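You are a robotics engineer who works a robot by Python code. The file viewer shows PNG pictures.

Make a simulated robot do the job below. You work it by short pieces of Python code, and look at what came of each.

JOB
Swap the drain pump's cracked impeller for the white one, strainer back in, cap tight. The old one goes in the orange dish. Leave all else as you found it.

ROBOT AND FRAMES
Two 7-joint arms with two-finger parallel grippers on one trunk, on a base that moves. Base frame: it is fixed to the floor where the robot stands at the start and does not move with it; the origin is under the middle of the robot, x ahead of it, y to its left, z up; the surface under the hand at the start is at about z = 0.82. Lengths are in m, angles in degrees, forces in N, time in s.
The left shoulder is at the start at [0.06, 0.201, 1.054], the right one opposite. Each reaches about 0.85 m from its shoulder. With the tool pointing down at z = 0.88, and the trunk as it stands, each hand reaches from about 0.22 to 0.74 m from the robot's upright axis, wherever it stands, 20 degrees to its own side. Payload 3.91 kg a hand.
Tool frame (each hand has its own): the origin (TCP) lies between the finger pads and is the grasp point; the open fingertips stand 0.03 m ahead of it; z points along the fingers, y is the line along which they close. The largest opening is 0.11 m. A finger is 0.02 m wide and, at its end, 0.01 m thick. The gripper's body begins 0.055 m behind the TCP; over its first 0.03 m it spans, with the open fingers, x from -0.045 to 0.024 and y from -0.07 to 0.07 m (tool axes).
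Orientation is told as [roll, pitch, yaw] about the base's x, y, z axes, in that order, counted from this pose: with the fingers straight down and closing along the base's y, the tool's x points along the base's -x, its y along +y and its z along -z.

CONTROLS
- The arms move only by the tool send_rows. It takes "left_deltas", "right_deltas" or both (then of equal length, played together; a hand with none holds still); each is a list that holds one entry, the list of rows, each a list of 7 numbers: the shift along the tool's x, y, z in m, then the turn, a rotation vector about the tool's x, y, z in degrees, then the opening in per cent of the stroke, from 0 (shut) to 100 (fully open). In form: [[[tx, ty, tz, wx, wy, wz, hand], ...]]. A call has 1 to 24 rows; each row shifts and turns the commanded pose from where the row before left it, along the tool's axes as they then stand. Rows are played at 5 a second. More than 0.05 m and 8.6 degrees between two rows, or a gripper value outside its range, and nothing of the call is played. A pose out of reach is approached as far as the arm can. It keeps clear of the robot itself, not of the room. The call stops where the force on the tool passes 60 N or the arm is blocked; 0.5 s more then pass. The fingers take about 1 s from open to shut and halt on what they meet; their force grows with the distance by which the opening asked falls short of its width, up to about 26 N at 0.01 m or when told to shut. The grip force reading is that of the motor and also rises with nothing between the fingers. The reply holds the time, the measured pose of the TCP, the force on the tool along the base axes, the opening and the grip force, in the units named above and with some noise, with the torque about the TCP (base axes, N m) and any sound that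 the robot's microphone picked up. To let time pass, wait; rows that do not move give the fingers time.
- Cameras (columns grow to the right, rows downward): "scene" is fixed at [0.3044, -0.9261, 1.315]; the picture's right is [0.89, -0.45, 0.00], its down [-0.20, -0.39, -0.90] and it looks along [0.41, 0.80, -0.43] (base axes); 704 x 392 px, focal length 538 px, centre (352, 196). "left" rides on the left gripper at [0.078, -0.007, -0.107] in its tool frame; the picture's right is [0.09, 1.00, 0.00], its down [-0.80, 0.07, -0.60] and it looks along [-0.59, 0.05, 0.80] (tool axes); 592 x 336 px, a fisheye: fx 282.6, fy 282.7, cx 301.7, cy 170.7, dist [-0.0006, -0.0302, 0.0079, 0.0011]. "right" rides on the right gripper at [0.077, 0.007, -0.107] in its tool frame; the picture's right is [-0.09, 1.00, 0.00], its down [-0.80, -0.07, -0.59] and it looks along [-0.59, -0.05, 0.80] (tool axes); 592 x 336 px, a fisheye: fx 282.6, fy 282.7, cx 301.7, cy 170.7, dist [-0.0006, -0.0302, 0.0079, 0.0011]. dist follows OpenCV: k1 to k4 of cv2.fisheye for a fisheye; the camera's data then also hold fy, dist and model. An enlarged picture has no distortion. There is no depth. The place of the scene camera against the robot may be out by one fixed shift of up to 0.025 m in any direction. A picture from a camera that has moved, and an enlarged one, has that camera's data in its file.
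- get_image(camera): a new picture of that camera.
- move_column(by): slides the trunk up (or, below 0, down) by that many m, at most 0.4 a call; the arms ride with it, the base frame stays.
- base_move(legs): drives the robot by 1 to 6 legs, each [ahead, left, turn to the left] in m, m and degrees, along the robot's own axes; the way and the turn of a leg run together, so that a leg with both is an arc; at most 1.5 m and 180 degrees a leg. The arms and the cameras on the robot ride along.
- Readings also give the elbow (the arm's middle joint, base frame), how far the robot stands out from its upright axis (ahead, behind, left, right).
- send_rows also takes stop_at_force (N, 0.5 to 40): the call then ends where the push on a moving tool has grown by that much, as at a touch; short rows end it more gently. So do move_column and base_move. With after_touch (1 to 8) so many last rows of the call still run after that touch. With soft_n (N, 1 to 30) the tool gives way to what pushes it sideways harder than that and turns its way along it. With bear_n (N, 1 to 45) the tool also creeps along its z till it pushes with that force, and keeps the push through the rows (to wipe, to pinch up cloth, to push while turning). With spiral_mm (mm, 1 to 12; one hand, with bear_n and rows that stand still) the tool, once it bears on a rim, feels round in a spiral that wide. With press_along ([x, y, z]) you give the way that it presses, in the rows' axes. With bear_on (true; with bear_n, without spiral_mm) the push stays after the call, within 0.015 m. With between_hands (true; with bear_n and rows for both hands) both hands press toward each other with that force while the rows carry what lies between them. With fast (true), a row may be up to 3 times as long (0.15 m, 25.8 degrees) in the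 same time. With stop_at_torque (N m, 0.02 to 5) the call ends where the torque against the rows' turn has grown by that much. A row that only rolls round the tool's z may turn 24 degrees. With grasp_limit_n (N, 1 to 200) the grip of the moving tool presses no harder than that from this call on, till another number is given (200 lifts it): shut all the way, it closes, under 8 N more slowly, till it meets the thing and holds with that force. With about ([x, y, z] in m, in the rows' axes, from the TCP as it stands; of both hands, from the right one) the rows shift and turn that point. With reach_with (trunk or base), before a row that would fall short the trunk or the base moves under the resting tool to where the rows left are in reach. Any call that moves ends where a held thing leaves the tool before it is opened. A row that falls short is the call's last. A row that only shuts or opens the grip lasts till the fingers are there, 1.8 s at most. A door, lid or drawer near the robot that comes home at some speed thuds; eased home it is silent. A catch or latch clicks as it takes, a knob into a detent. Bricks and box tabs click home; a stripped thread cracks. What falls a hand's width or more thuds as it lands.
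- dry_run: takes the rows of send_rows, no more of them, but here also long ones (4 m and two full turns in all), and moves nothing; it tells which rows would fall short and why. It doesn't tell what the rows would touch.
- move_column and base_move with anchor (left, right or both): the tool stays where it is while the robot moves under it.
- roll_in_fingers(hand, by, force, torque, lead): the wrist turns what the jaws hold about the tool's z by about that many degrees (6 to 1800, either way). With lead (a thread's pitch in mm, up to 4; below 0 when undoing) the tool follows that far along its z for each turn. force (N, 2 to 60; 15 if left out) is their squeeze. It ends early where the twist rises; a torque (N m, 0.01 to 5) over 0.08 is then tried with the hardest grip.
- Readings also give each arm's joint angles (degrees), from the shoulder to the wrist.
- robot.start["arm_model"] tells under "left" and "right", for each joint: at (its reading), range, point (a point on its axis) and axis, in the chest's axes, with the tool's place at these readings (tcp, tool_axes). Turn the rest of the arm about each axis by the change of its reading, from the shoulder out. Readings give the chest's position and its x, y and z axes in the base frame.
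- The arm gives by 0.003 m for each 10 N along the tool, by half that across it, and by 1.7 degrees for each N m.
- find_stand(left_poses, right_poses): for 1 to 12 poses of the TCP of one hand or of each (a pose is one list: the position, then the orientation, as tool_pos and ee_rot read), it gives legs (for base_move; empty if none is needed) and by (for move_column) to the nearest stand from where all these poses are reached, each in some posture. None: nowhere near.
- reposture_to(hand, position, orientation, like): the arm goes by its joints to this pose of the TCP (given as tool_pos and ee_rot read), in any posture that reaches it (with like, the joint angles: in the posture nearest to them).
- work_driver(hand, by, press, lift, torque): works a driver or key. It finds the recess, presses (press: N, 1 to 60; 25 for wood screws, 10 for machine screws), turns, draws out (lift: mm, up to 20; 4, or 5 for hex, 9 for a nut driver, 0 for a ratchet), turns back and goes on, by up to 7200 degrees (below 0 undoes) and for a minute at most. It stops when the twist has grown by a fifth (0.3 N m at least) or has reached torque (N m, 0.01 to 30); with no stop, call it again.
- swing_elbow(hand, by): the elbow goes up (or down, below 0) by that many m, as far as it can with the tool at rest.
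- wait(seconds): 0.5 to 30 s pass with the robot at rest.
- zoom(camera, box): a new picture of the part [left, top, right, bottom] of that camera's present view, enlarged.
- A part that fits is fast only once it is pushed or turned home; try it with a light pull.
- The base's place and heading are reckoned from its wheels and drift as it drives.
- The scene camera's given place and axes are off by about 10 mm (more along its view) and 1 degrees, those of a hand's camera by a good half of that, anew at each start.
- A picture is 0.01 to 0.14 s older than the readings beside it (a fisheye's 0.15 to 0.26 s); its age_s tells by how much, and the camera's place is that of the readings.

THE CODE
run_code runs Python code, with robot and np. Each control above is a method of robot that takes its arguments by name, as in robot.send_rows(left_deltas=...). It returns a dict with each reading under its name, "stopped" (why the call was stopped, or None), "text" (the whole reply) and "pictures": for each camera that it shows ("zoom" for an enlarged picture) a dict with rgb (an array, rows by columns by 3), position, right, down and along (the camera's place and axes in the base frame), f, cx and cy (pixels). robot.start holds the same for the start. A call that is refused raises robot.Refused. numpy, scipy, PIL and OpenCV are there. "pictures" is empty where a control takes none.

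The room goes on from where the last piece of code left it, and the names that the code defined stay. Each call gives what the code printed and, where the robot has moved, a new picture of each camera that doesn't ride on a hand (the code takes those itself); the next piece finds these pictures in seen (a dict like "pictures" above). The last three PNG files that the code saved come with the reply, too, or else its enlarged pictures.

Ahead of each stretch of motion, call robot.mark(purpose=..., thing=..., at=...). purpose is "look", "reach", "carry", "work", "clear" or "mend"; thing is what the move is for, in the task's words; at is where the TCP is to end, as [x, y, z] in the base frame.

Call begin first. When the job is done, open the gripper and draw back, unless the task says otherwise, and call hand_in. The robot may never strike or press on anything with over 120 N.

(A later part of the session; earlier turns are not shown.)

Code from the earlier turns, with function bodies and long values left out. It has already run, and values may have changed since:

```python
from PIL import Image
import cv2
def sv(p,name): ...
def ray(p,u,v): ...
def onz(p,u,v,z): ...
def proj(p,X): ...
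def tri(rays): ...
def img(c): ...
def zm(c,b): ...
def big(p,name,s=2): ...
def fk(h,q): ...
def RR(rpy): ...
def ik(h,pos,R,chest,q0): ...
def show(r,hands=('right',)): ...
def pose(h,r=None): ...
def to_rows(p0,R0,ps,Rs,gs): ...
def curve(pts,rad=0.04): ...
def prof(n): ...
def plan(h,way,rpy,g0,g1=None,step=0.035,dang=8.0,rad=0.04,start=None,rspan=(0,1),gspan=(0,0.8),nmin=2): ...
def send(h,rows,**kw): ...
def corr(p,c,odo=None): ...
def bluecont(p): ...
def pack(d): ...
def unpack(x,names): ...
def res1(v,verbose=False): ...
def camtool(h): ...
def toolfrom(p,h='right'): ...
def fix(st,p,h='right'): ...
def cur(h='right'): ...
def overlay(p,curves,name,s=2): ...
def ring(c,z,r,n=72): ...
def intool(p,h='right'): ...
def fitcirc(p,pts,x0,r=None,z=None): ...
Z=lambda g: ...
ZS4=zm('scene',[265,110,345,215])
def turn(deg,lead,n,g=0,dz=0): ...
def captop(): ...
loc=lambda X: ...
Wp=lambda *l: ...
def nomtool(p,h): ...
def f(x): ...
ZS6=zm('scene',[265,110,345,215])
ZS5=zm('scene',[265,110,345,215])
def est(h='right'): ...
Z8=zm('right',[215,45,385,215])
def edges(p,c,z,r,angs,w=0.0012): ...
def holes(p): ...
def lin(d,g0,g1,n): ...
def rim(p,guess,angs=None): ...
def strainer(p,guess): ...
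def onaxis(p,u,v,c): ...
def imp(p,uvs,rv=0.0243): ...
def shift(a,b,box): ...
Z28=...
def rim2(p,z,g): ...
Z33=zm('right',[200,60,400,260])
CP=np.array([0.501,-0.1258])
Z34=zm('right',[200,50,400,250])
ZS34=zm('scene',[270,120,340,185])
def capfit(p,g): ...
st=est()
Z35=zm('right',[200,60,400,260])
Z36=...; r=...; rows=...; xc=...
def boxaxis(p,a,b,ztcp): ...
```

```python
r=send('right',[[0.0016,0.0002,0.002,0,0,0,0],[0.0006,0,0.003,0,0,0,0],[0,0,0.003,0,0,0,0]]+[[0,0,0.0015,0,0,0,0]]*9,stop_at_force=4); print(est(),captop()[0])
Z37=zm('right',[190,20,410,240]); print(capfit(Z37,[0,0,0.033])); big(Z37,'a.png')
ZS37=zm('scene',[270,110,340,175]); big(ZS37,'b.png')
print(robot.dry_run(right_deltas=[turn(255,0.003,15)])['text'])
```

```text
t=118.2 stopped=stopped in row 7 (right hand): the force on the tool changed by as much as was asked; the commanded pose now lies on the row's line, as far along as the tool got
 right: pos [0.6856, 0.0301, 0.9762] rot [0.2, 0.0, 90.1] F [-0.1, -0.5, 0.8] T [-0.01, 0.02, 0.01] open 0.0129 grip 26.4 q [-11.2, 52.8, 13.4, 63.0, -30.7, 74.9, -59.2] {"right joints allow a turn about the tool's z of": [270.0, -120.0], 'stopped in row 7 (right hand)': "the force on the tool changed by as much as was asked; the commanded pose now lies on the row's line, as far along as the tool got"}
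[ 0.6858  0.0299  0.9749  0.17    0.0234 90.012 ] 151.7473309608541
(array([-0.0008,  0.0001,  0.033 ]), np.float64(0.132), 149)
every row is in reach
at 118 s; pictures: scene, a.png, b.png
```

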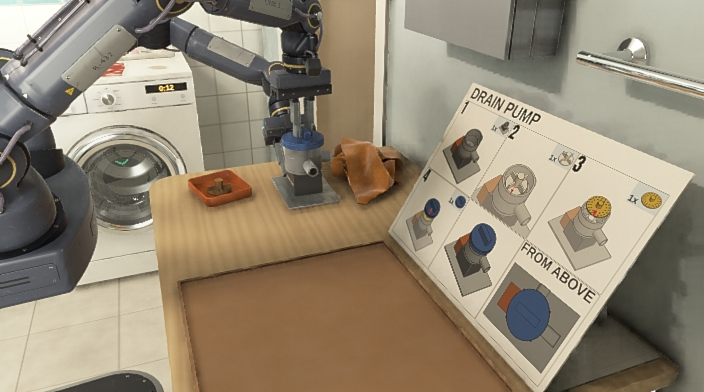

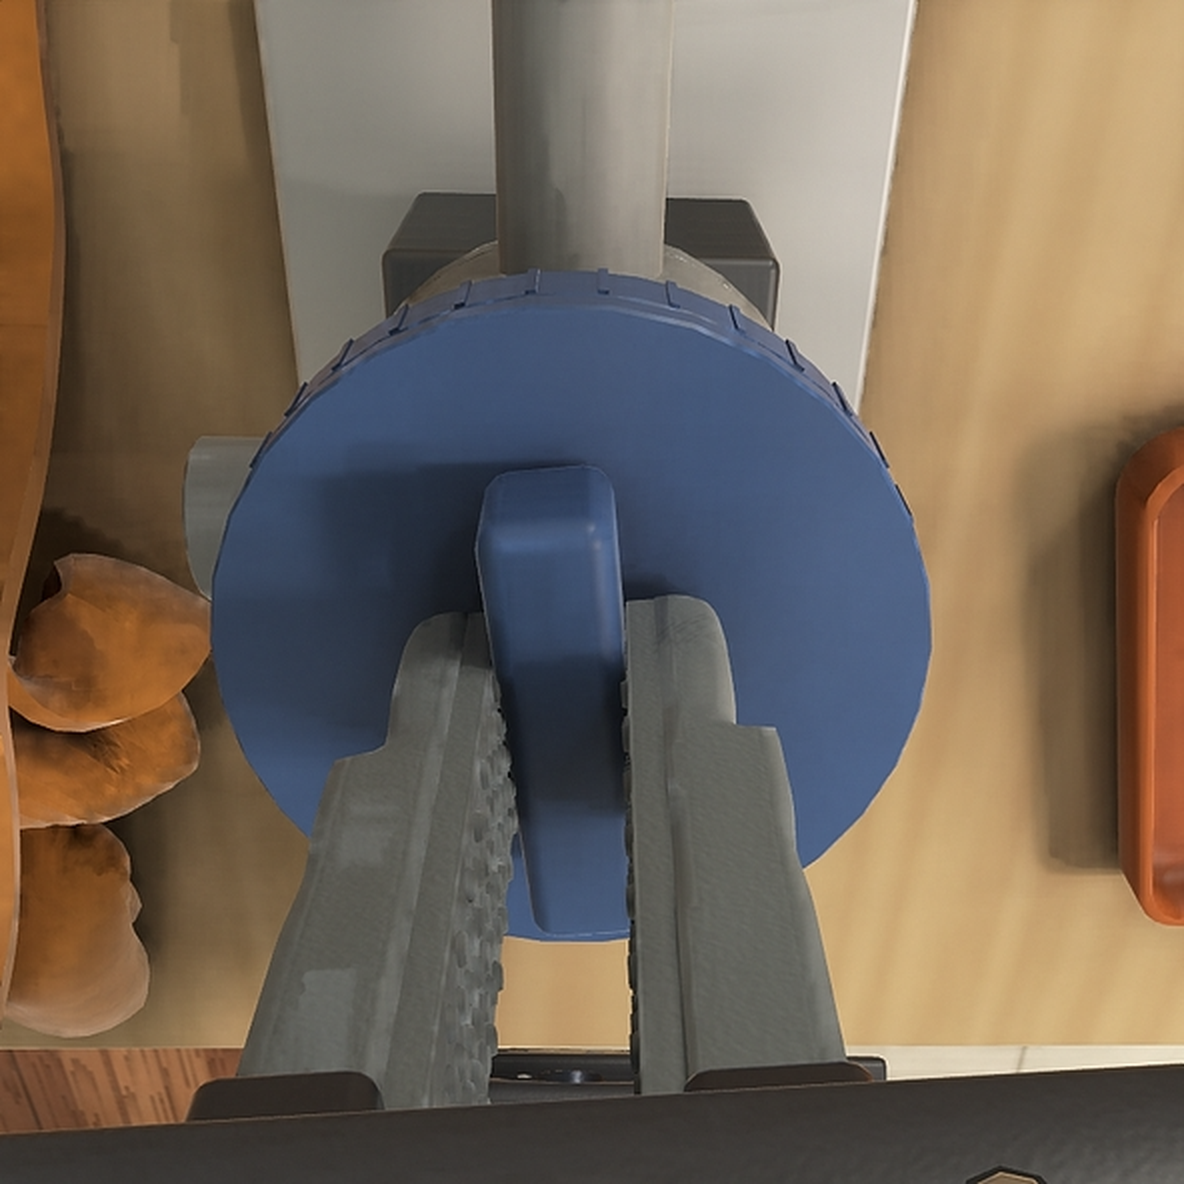

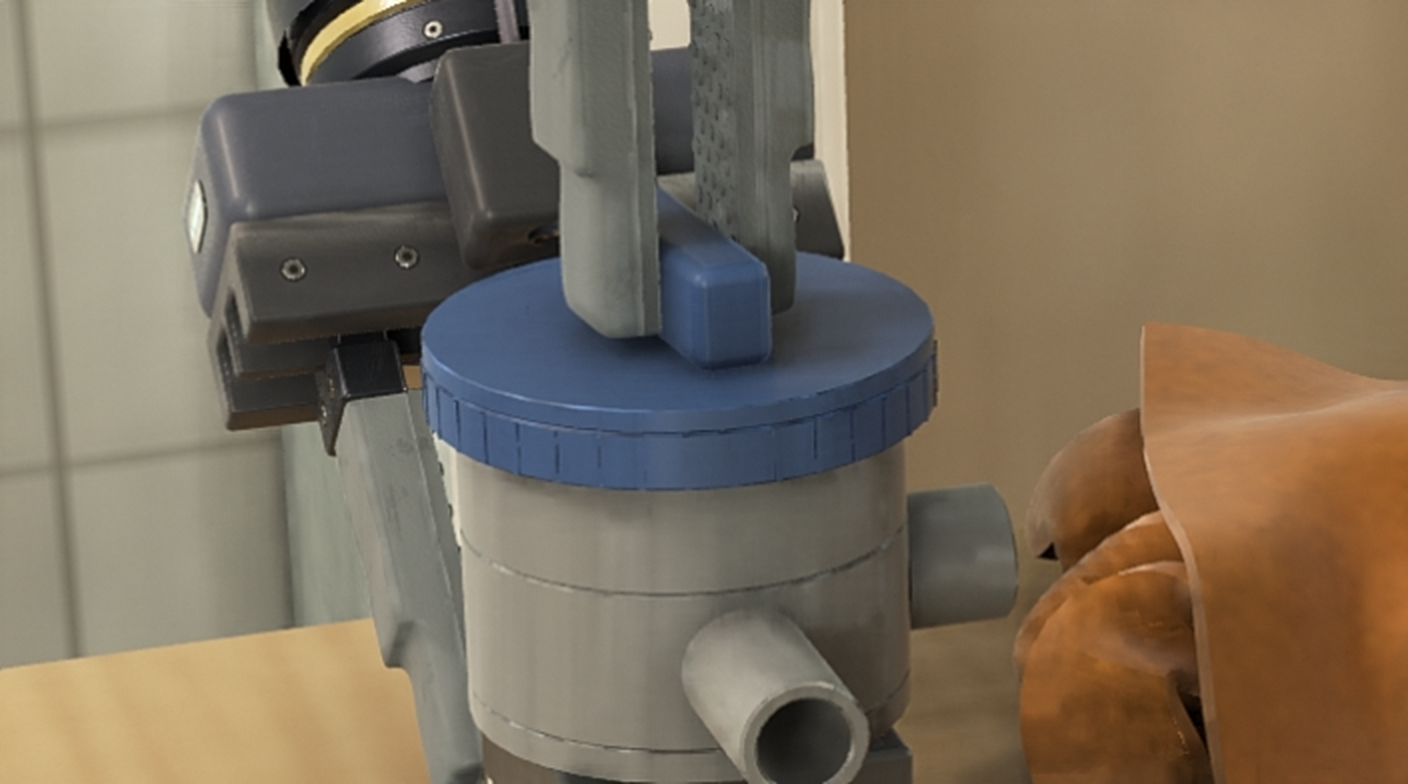

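```python
for z in (0.973,0.974,0.975): print(z,boxaxis(Z37,(382,254),(779,261),z))
e,ZSn=captop(); 
def capx(p):
    c=bluecont(p); return c[:,0].min(),c[:,0].max(),(c[:,0].min()+c[:,0].max())/2,c[:,1].max()
print('tight start',capx(ZS4),'on thread 657',capx(ZS6),'freed',capx(ZS5),'now',capx(ZSn))
print('pump shift vs ZS6',shift(ZS6,ZSn,[280,190,450,330]),'vs start',shift(ZS4,ZSn,[280,190,450,330]))
Image.fromarray(np.hstack([cv2.resize(p['rgb'][70:260,240:460],None,fx=2.5,fy=2.5,interpolation=cv2.INTER_CUBIC) for p in (ZS6,ZS5,ZSn)])).save('a.png')
big(zm('left',[230,150,370,230]),'b.png')
```

```text
0.973 (array([-0.0024, -0.0002]), np.float64(0.058560488160631086))
0.974 (array([-0.0026, -0.0002]), np.float64(0.05884992693082212))
0.975 (array([-0.0028, -0.0002]), np.float64(0.05913936570101313))
tight start (np.float64(263.375), np.float64(420.125), np.float64(341.75), np.float64(170.375)) on thread 657 (np.float64(263.875), np.float64(421.875), np.float64(342.875), np.float64(160.625)) freed (np.float64(262.125), np.float64(420.875), np.float64(341.5), np.float64(156.375)) now (np.float64(262.625), np.float64(421.625), np.float64(342.125), np.float64(152.375))
pump shift vs ZS6 [-0.4361 -0.2667] vs start [1.9374 0.114 ]
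at 118 s; pictures: a.png, b.png
```

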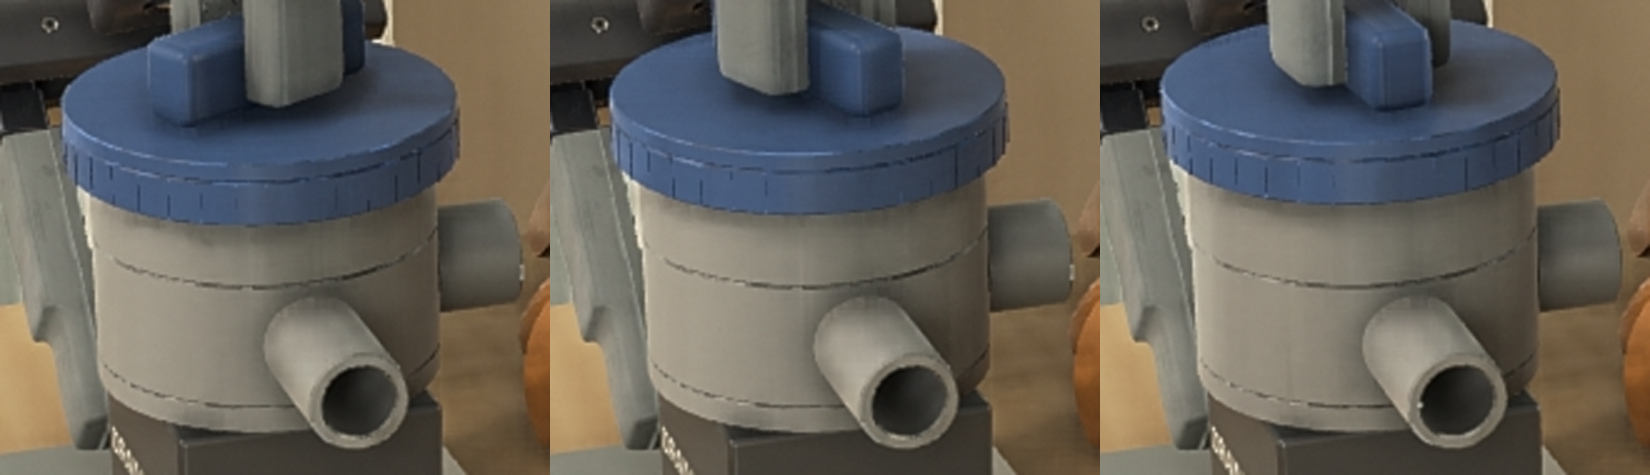

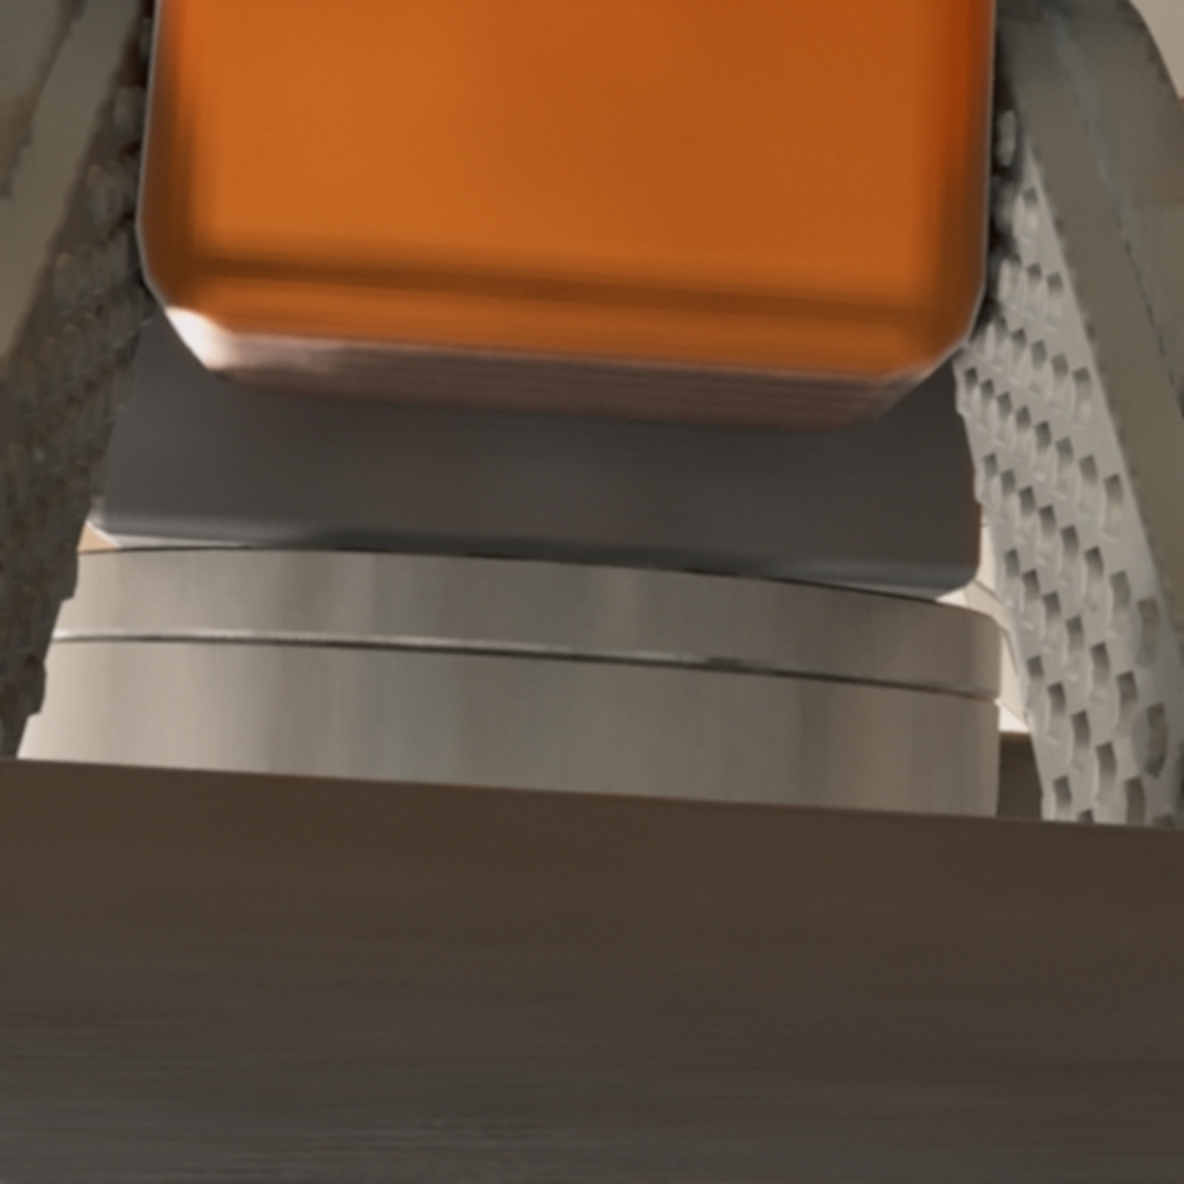

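```python
r=send('right',[[-0.0009,0.0001,-0.0003,0,0,0,0],[0,0,0.001,0,0,0,0]]+[[0,0,0.0015,0,0,0,0]]*7,stop_at_force=5); print(est(),captop()[0])
Z38=zm('right',[190,20,410,240]); print(capfit(Z38,[0,0,0.033])); big(Z38,'a.png'); print(shift(Z37,Z38,[180,80,400,125]))
ZS38=zm('scene',[270,110,340,175]); big(ZS38,'b.png'); print(capx(captop()[1]))
```

```text
t=120.3 stopped=stopped in row 8 (right hand): the force on the tool changed by as much as was asked; the commanded pose now lies on the row's line, as far along as the tool got
 right: pos [0.6861, 0.0297, 0.9722] rot [0.2, -0.1, 90.1] F [1.3, 0.3, -0.6] T [0.03, -0.02, 0.01] open 0.0129 grip 26.2 q [-11.1, 53.0, 13.3, 63.4, -30.7, 74.3, -59.1] {"right joints allow a turn about the tool's z of": [270.0, -120.0], 'stopped in row 8 (right hand)': "the force on the tool changed by as much as was asked; the commanded pose now lies on the row's line, as far along as the tool got"}
[ 0.6861  0.0294  0.971   0.1786 -0.0311 89.9837] 158.96503496503496
(array([-0.001, -0.   ,  0.033]), np.float64(0.121), 148)
[ 0.1213 -1.7733]
(np.float64(262.625), np.float64(421.125), np.float64(341.875), np.float64(159.625))
at 120 s; pictures: scene, a.png, b.png
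```

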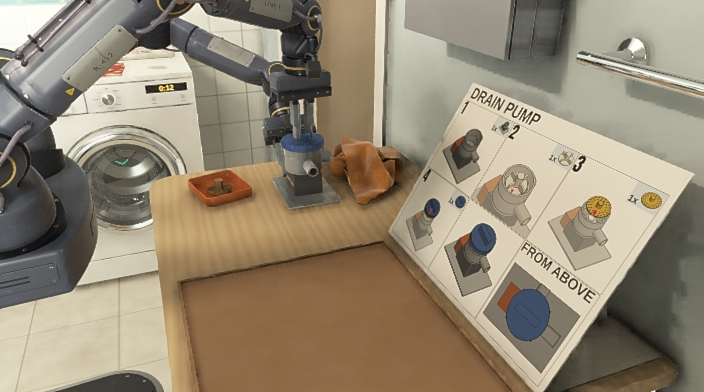

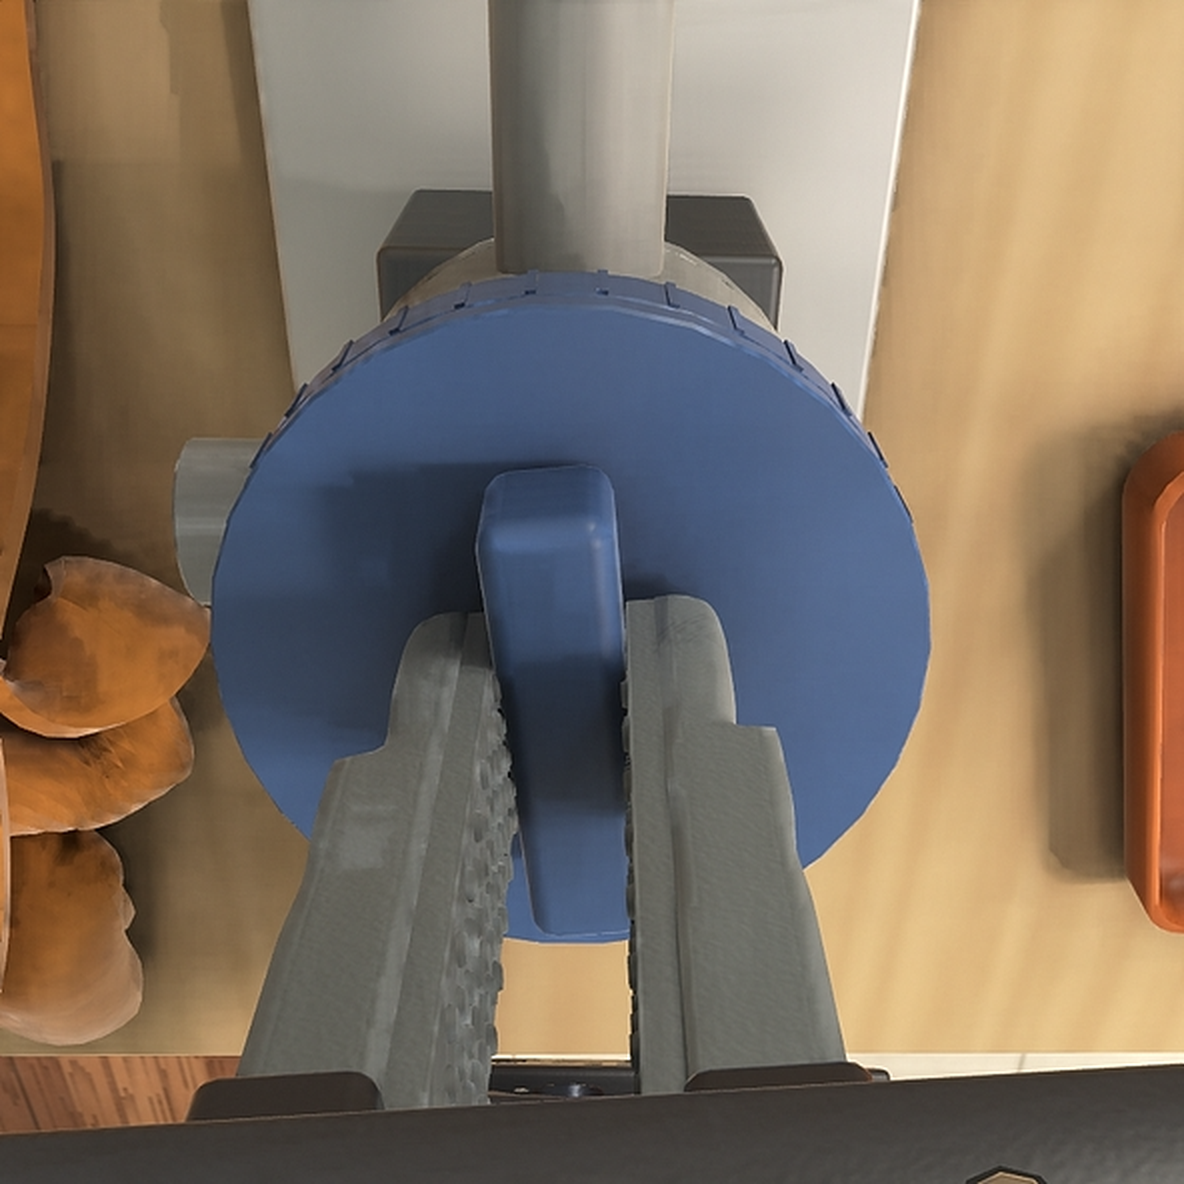

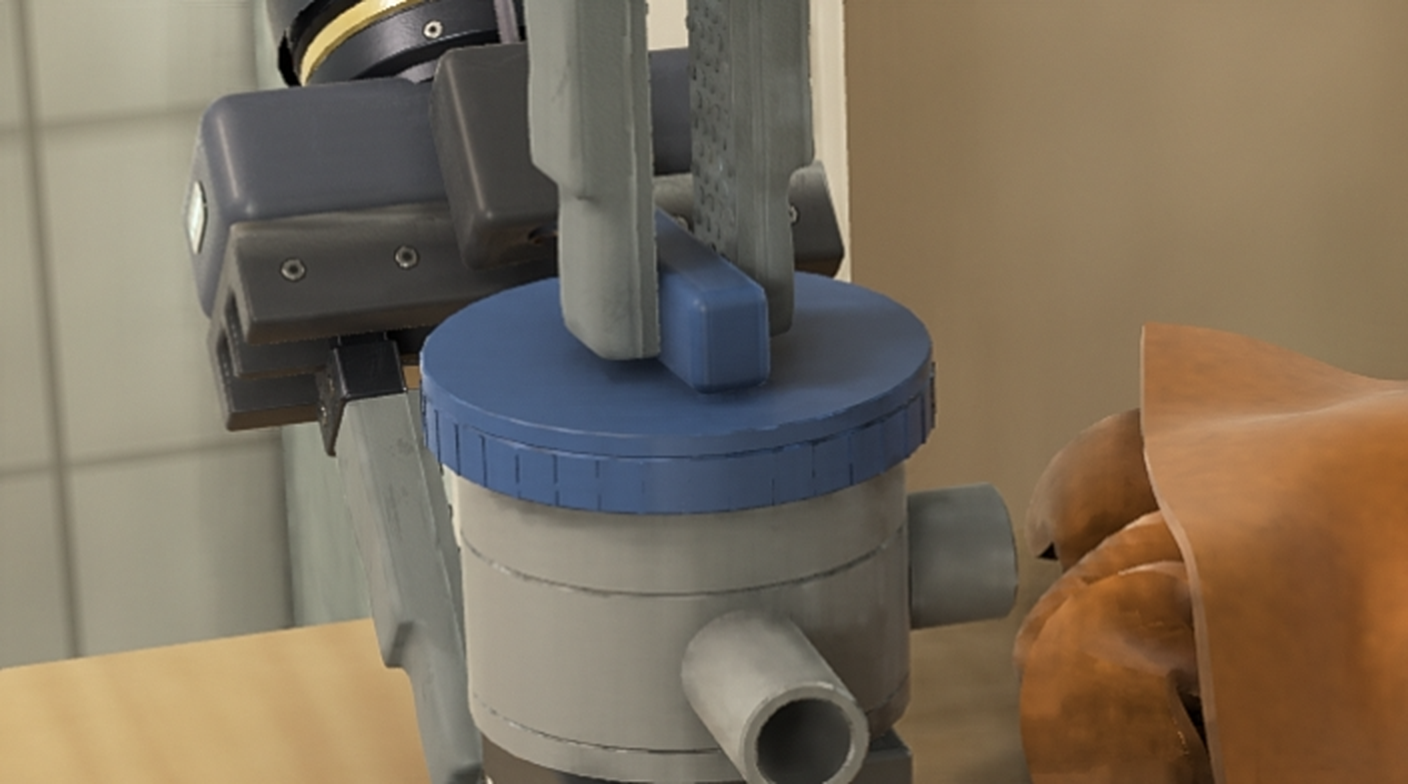

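```python
robot.mark(purpose='work',thing="drain pump's cap",at=[0.686,0.0303,0.964])
rows=[[0,0,0.0015,0,0,5,0]]+turn(100,0.003,6)
r=send('right',rows,stop_at_torque=0.3,about=[-0.0009,0,0]); print(est(),captop()[0])
Z39=zm('right',[190,20,410,240]); print(capfit(Z39,[0,0,0.033])); big(Z39,'a.png')
ZS39=zm('scene',[270,110,340,175]); big(ZS39,'b.png'); print(capx(captop()[1]))
```

```text
t=122.1 stopped=None
 right: pos [0.6847, 0.0319, 0.9704] rot [-0.1, 0.1, -15.3] F [-2.9, 2.4, 2.3] T [-0.04, -0.05, 0.06] open 0.0129 grip 25.9 q [-22.3, 52.6, -8.4, 63.7, -13.3, 70.3, 37.1] {"right joints allow a turn about the tool's z of": [160.0, -230.0]}
[  0.6849   0.0319   0.97    -0.0423   0.0837 -15.2876] 160.67985611510792
(array([-0.0007,  0.0001,  0.0328]), np.float64(0.133), 148)
(np.float64(263.375), np.float64(421.125), np.float64(342.25), np.float64(161.125))
at 122 s; pictures: scene, a.png, b.png
```

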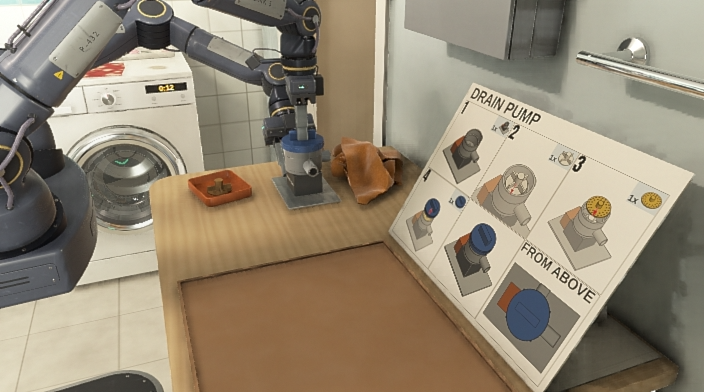

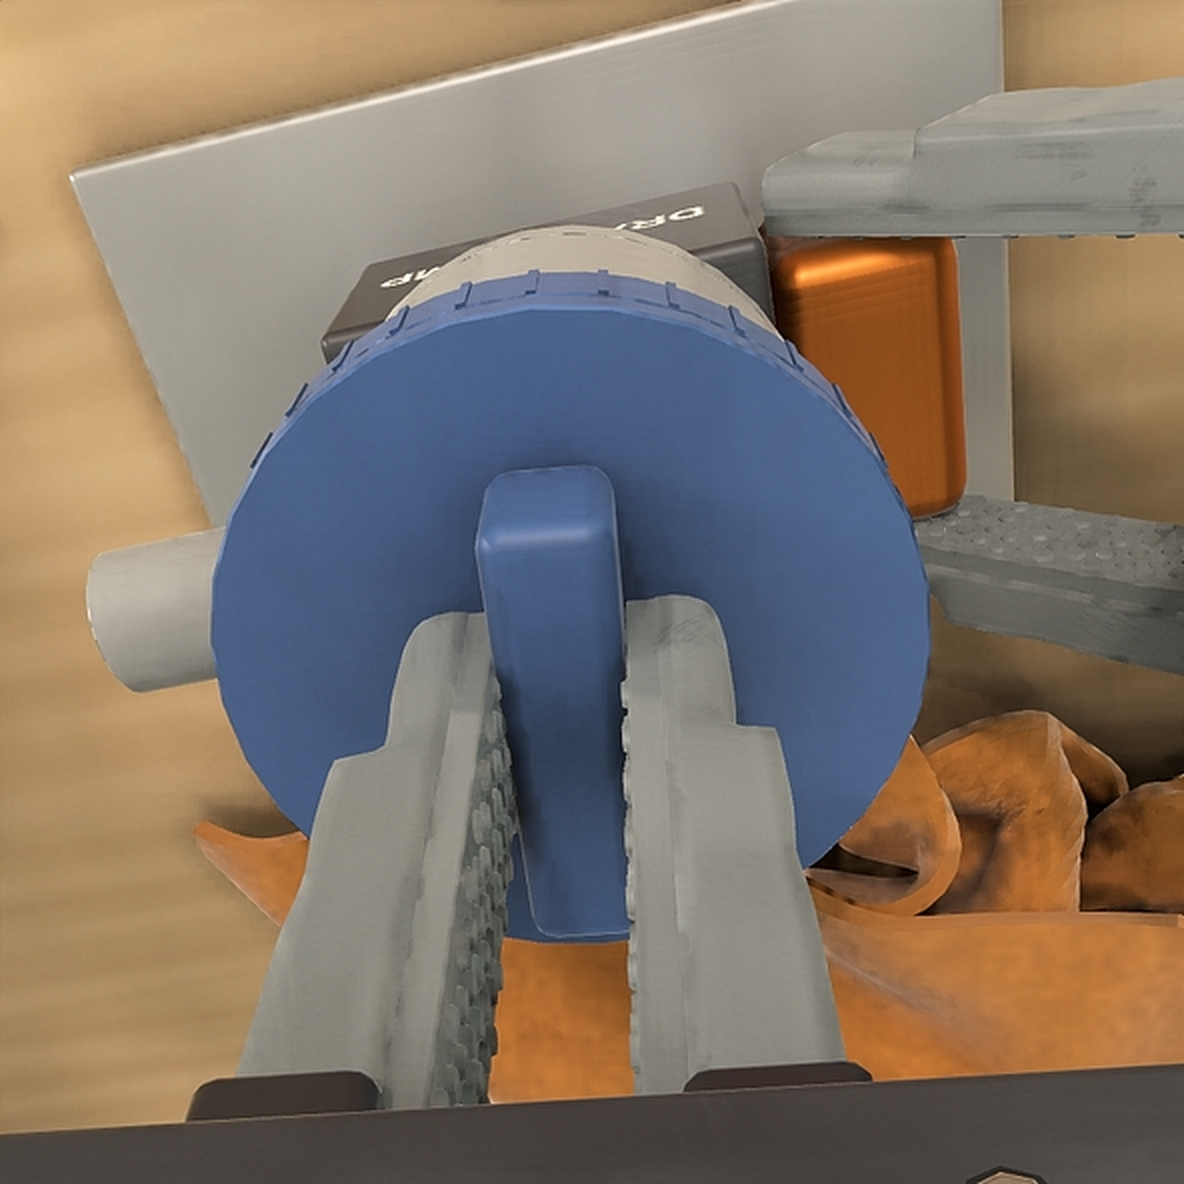

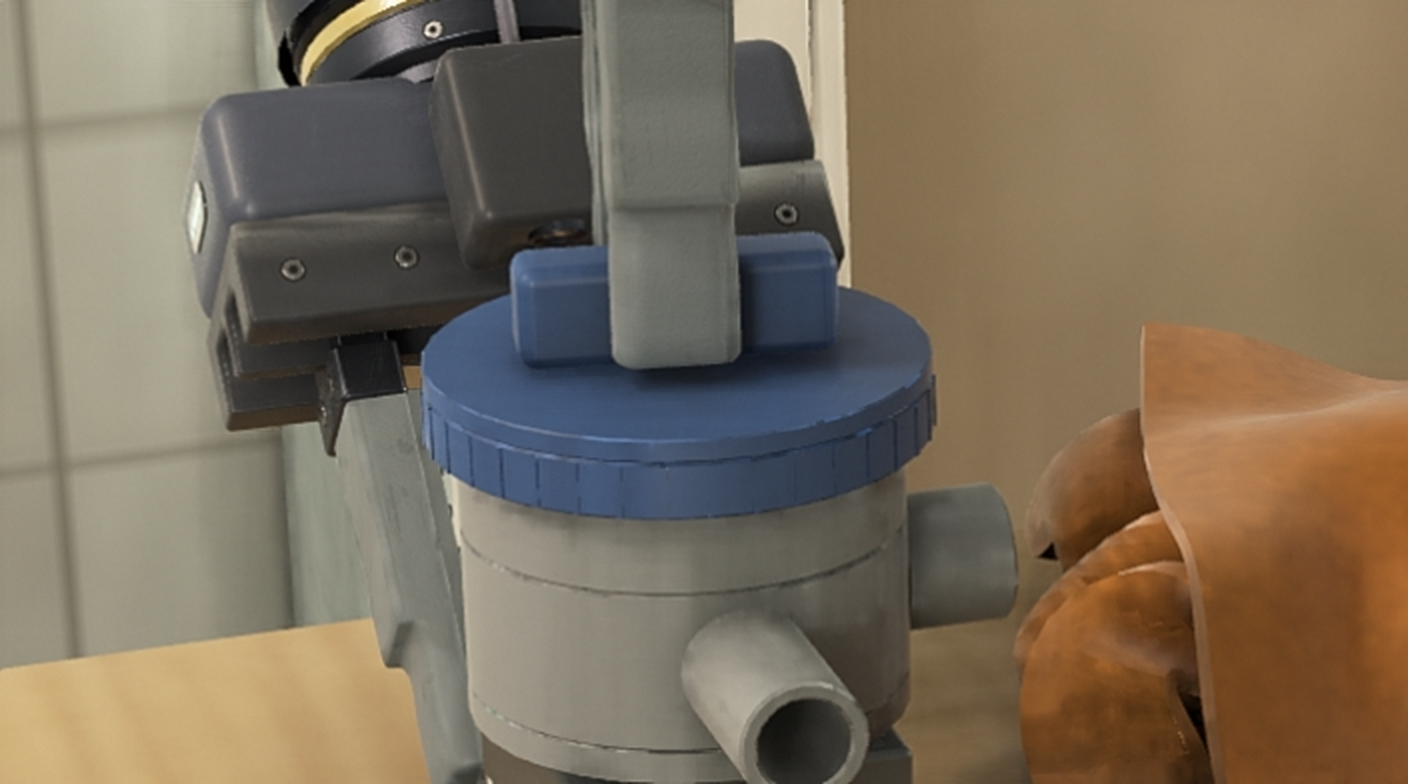

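```python
p,R=pose('right'); d=R.T@np.array([-0.0004,0.0003,0])
rows=[list(x) for x in turn(147,0.003,8)]; rows[0][0]=float(d[0]);rows[0][1]=float(d[1])
r=send('right',rows,stop_at_torque=0.3,about=[-0.0007,0,0]); print(est(),captop()[0])
back=[[0,0,0,0,0,-a,68] for a in [12,21]+[23.5]*12+[22,15,8]]; print(sum(x[5] for x in back))
print(robot.dry_run(right_deltas=[back])['text'])
```

```text
t=124.0 stopped=None
 right: pos [0.6871, 0.0328, 0.9689] rot [0.1, -0.1, -162.0] F [2.1, 0.2, 4.8] T [0.14, -0.07, 0.02] open 0.0129 grip 26.1 q [-37.0, 58.6, -40.3, 63.2, 14.6, 70.5, 168.3] {"right joints allow a turn about the tool's z of": [20.0, -360.0]}
[   0.6866    0.0319    0.9683    0.1271   -0.0415 -162.0403] 162.63138686131387
-360.0
every row is in reach
at 124 s; pictures: scene, 321_zoom.png
```

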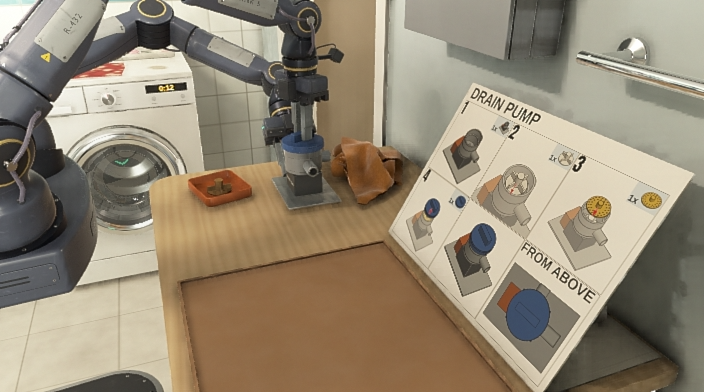

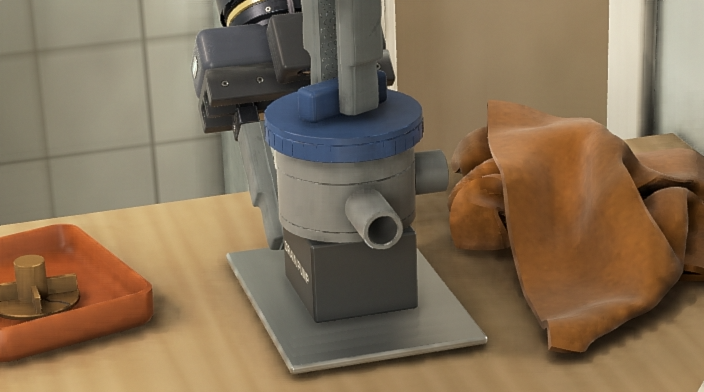

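```python
r=send('right',[[0,0,-0.0018,0,0,0,68],Z(68)]+back+[Z(30)]); print(est(),captop()[0])
Z40=zm('right',[190,20,410,240]); xc=capfit(Z40,[0,0,0.033]); print(xc); big(Z40,'a.png')
```

```text
t=129.1 stopped=None
 right: pos [0.6853, 0.0316, 0.9689] rot [0.1, -0.1, -162.0] F [0.7, 0.1, -1.1] T [-0.02, 0.02, -0.03] open 0.033 grip 0.2 q [-2.5, 56.3, 31.7, 63.4, -45.5, 79.4, -160.0] {"right joints allow a turn about the tool's z of": [360.0, -10.0]}
[   0.686     0.0317    0.9685    0.179    -0.131  -162.067 ] 162.66785714285714
(array([0.0005, 0.0001, 0.0334]), np.float64(0.129), 154)
at 129 s; pictures: scene, a.png
```

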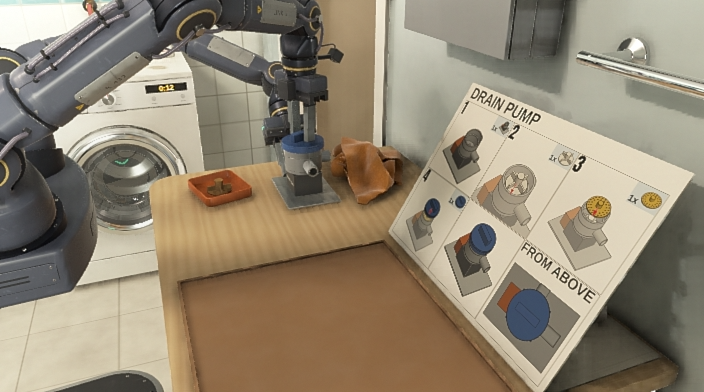

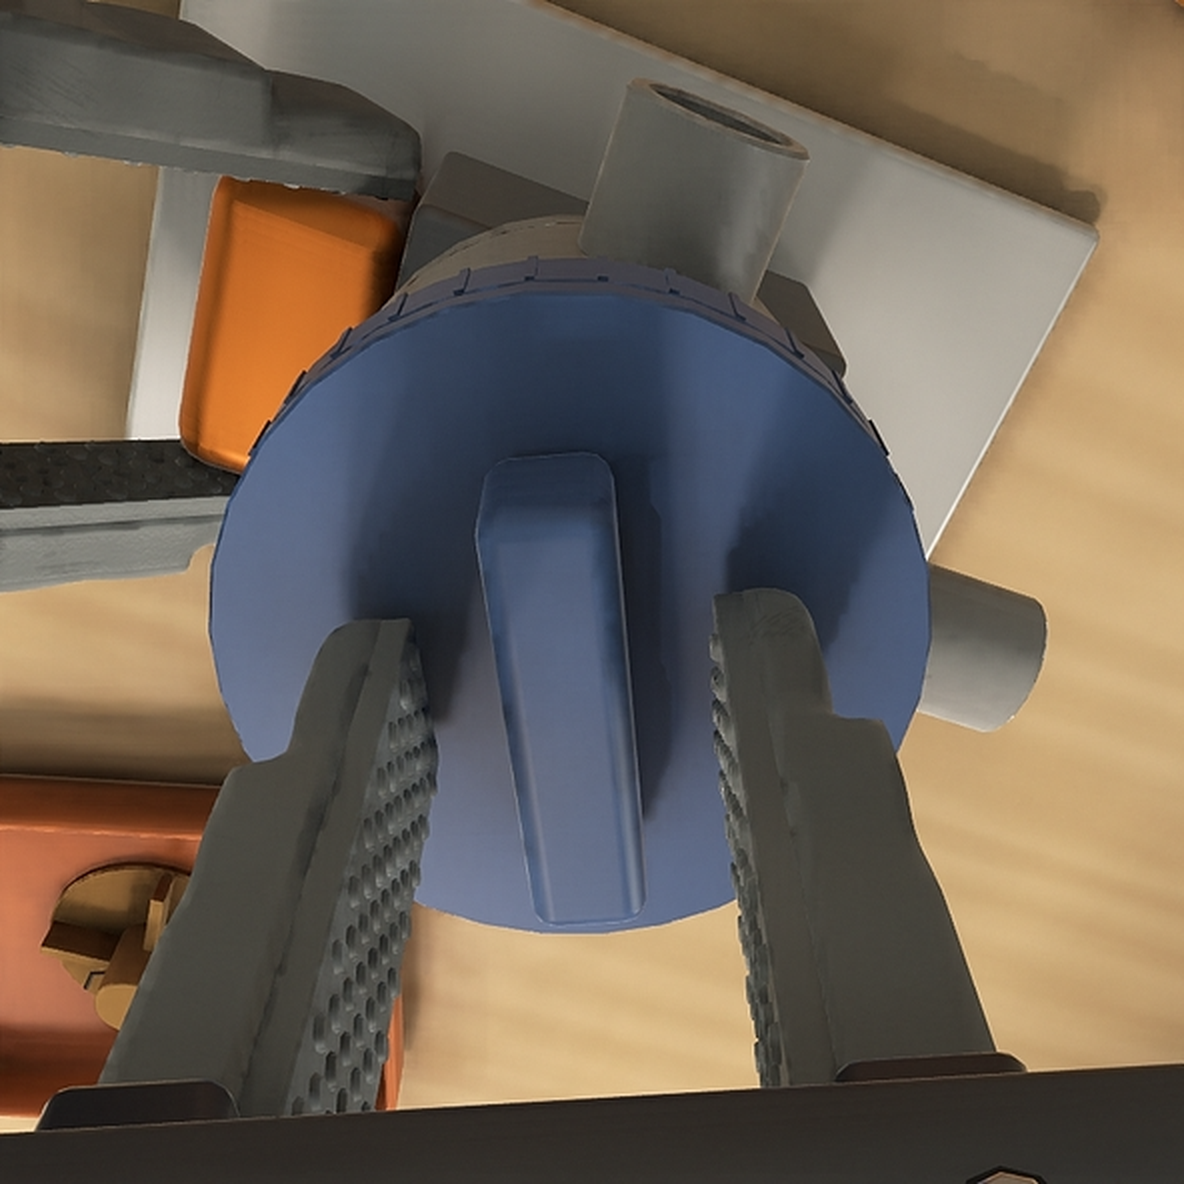

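```python
r=send('right',[[0.0005,0,0.0005,0,0,0,20],Z(0)])
rows=[[0,0,0.003*a/360,0,0,a,0] for a in [10,18]+[21]*14+[18,12,8]]; print(sum(x[5] for x in rows)); rows[0][2]+=0.0005
r=send('right',rows,stop_at_torque=0.35); print(est(),captop()[0])
ZS41=zm('scene',[265,110,345,215]); big(ZS41,'b.png')
```

```text
t=130.3 stopped=None
 right: pos [0.6854, 0.0334, 0.9701] rot [0.2, -0.4, -162.0] F [-2.0, 1.2, 0.1] T [0.04, -0.07, 0.01] open 0.0129 grip 26.2 q [-2.6, 56.5, 31.7, 63.1, -45.5, 79.5, -160.1] {"right joints allow a turn about the tool's z of": [360.0, -10.0]}
360
t=134.5 stopped=None
 right: pos [0.6867, 0.0316, 0.9659] rot [0.1, -0.1, -162.5] F [-0.9, -2.9, 2.3] T [-0.01, -0.02, 0.03] open 0.0129 grip 25.9 q [-37.0, 58.8, -40.3, 63.6, 14.8, 70.1, 168.7] {"right joints allow a turn about the tool's z of": [20.0, -360.0]}
[   0.6857    0.0316    0.9652    0.0667   -0.0782 -162.5412] 168.03608247422682
at 134 s; pictures: scene, b.png
```

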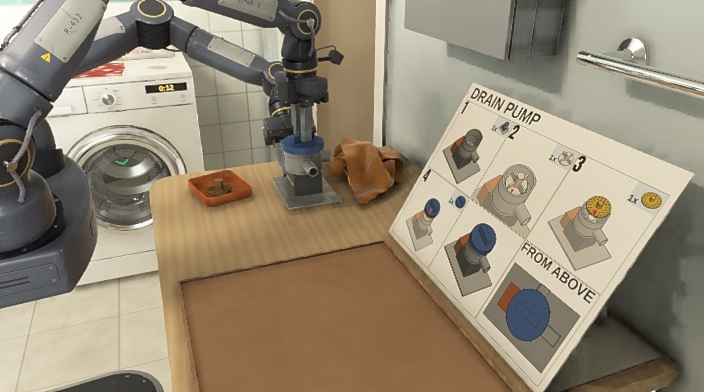

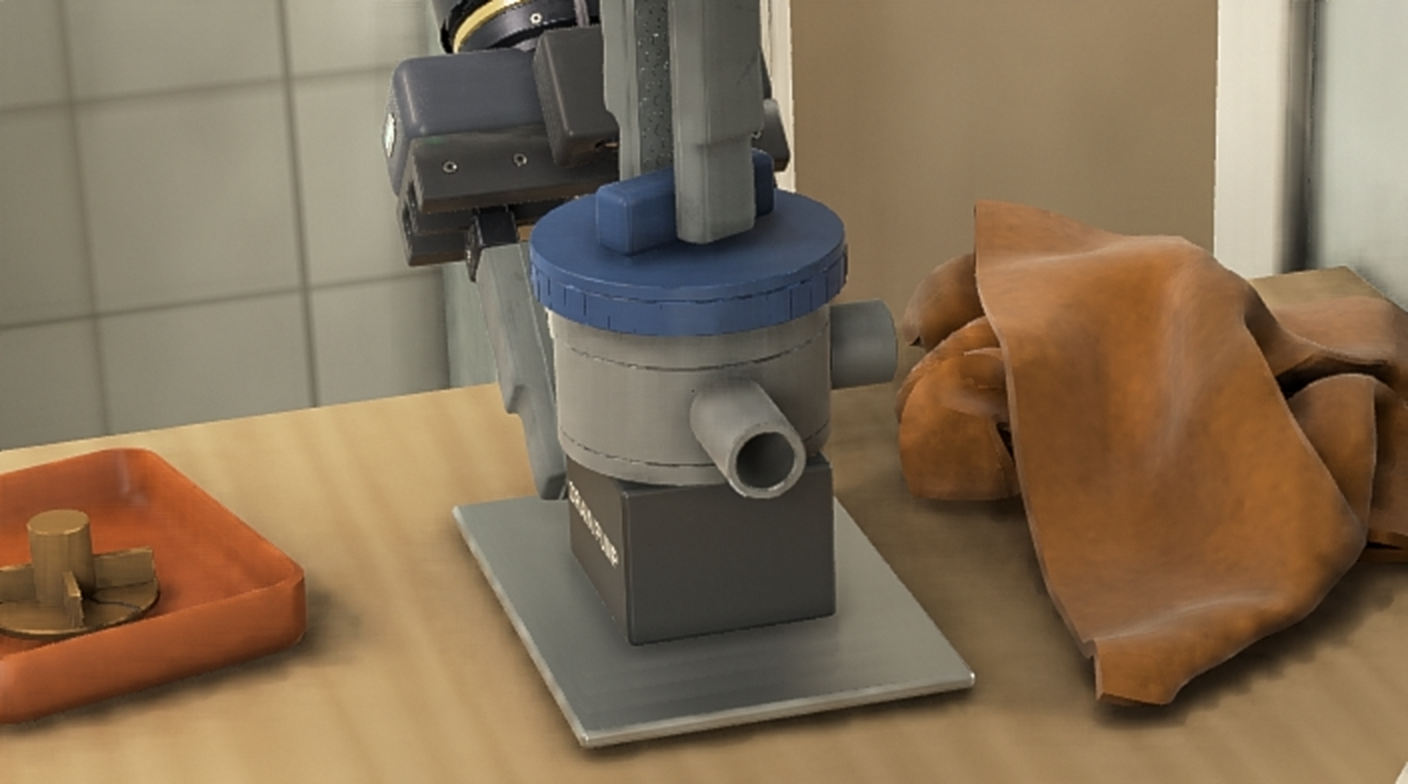

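```python
r=send('right',[[0,0,-0.001,0,0,0,68],Z(68)]+[[0,0,0,0,0,-a,68] for a in (14,22,23,23,23,23,22,18,12)]+[Z(30)]); print(est())
Z42=zm('right',[190,20,410,240]); xc=capfit(Z42,[0,0,0.033]); print(xc); big(Z42,'a.png')
if np.abs(xc[0][:2]).max()<0.003:
    r=send('right',[[float(xc[0][0]),float(xc[0][1]),float(np.clip(xc[0][2]-0.0328,0,0.002)),0,0,0,20],Z(0)])
    rows=[[0,0,0.003*a/360,0,0,a,0] for a in [10,16,16,14,10,8,6,5,5]]
    r=send('right',rows,stop_at_torque=0.35); print(est(),captop()[0])
ZS43=zm('scene',[265,110,345,215]); big(ZS43,'b.png'); print(shift(ZS41,ZS43,[280,190,450,330]))
```

```text
t=138.2 stopped=None
 right: pos [0.6863, 0.0338, 0.9652] rot [-0.3, 0.2, 17.9] F [0.6, 0.0, 0.6] T [0.02, -0.02, -0.02] open 0.0334 grip 0.1 q [-19.1, 53.0, -2.2, 63.5, -18.6, 70.8, 6.9] {"right joints allow a turn about the tool's z of": [200.0, -190.0]}
[ 0.6854  0.0333  0.9648 -0.235   0.1484 17.9371]
(array([ 0.0009, -0.0004,  0.0333]), np.float64(0.149), 153)
t=139.1 stopped=None
 right: pos [0.6851, 0.0315, 0.9645] rot [-0.3, 0.3, 17.9] F [-0.8, -0.6, -0.4] T [-0.01, 0.02, 0.01] open 0.0128 grip 25.7 q [-19.0, 52.9, -2.2, 63.7, -18.6, 70.6, 6.8] {"right joints allow a turn about the tool's z of": [200.0, -190.0]}
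t=141.3 stopped=None
 right: pos [0.6857, 0.0313, 0.9637] rot [0.0, 0.0, -72.0] F [1.0, -0.5, 1.9] T [-0.01, -0.03, 0.17] open 0.0128 grip 26.0 q [-27.6, 54.1, -19.5, 64.0, -3.9, 68.8, 88.5] {"right joints allow a turn about the tool's z of": [110.0, -280.0]}
[  0.6856   0.0313   0.9633  -0.0482  -0.0271 -71.9928] 169.42741935483872
[-0.0174 -0.1239]
at 141 s; pictures: scene, a.png, b.png
```

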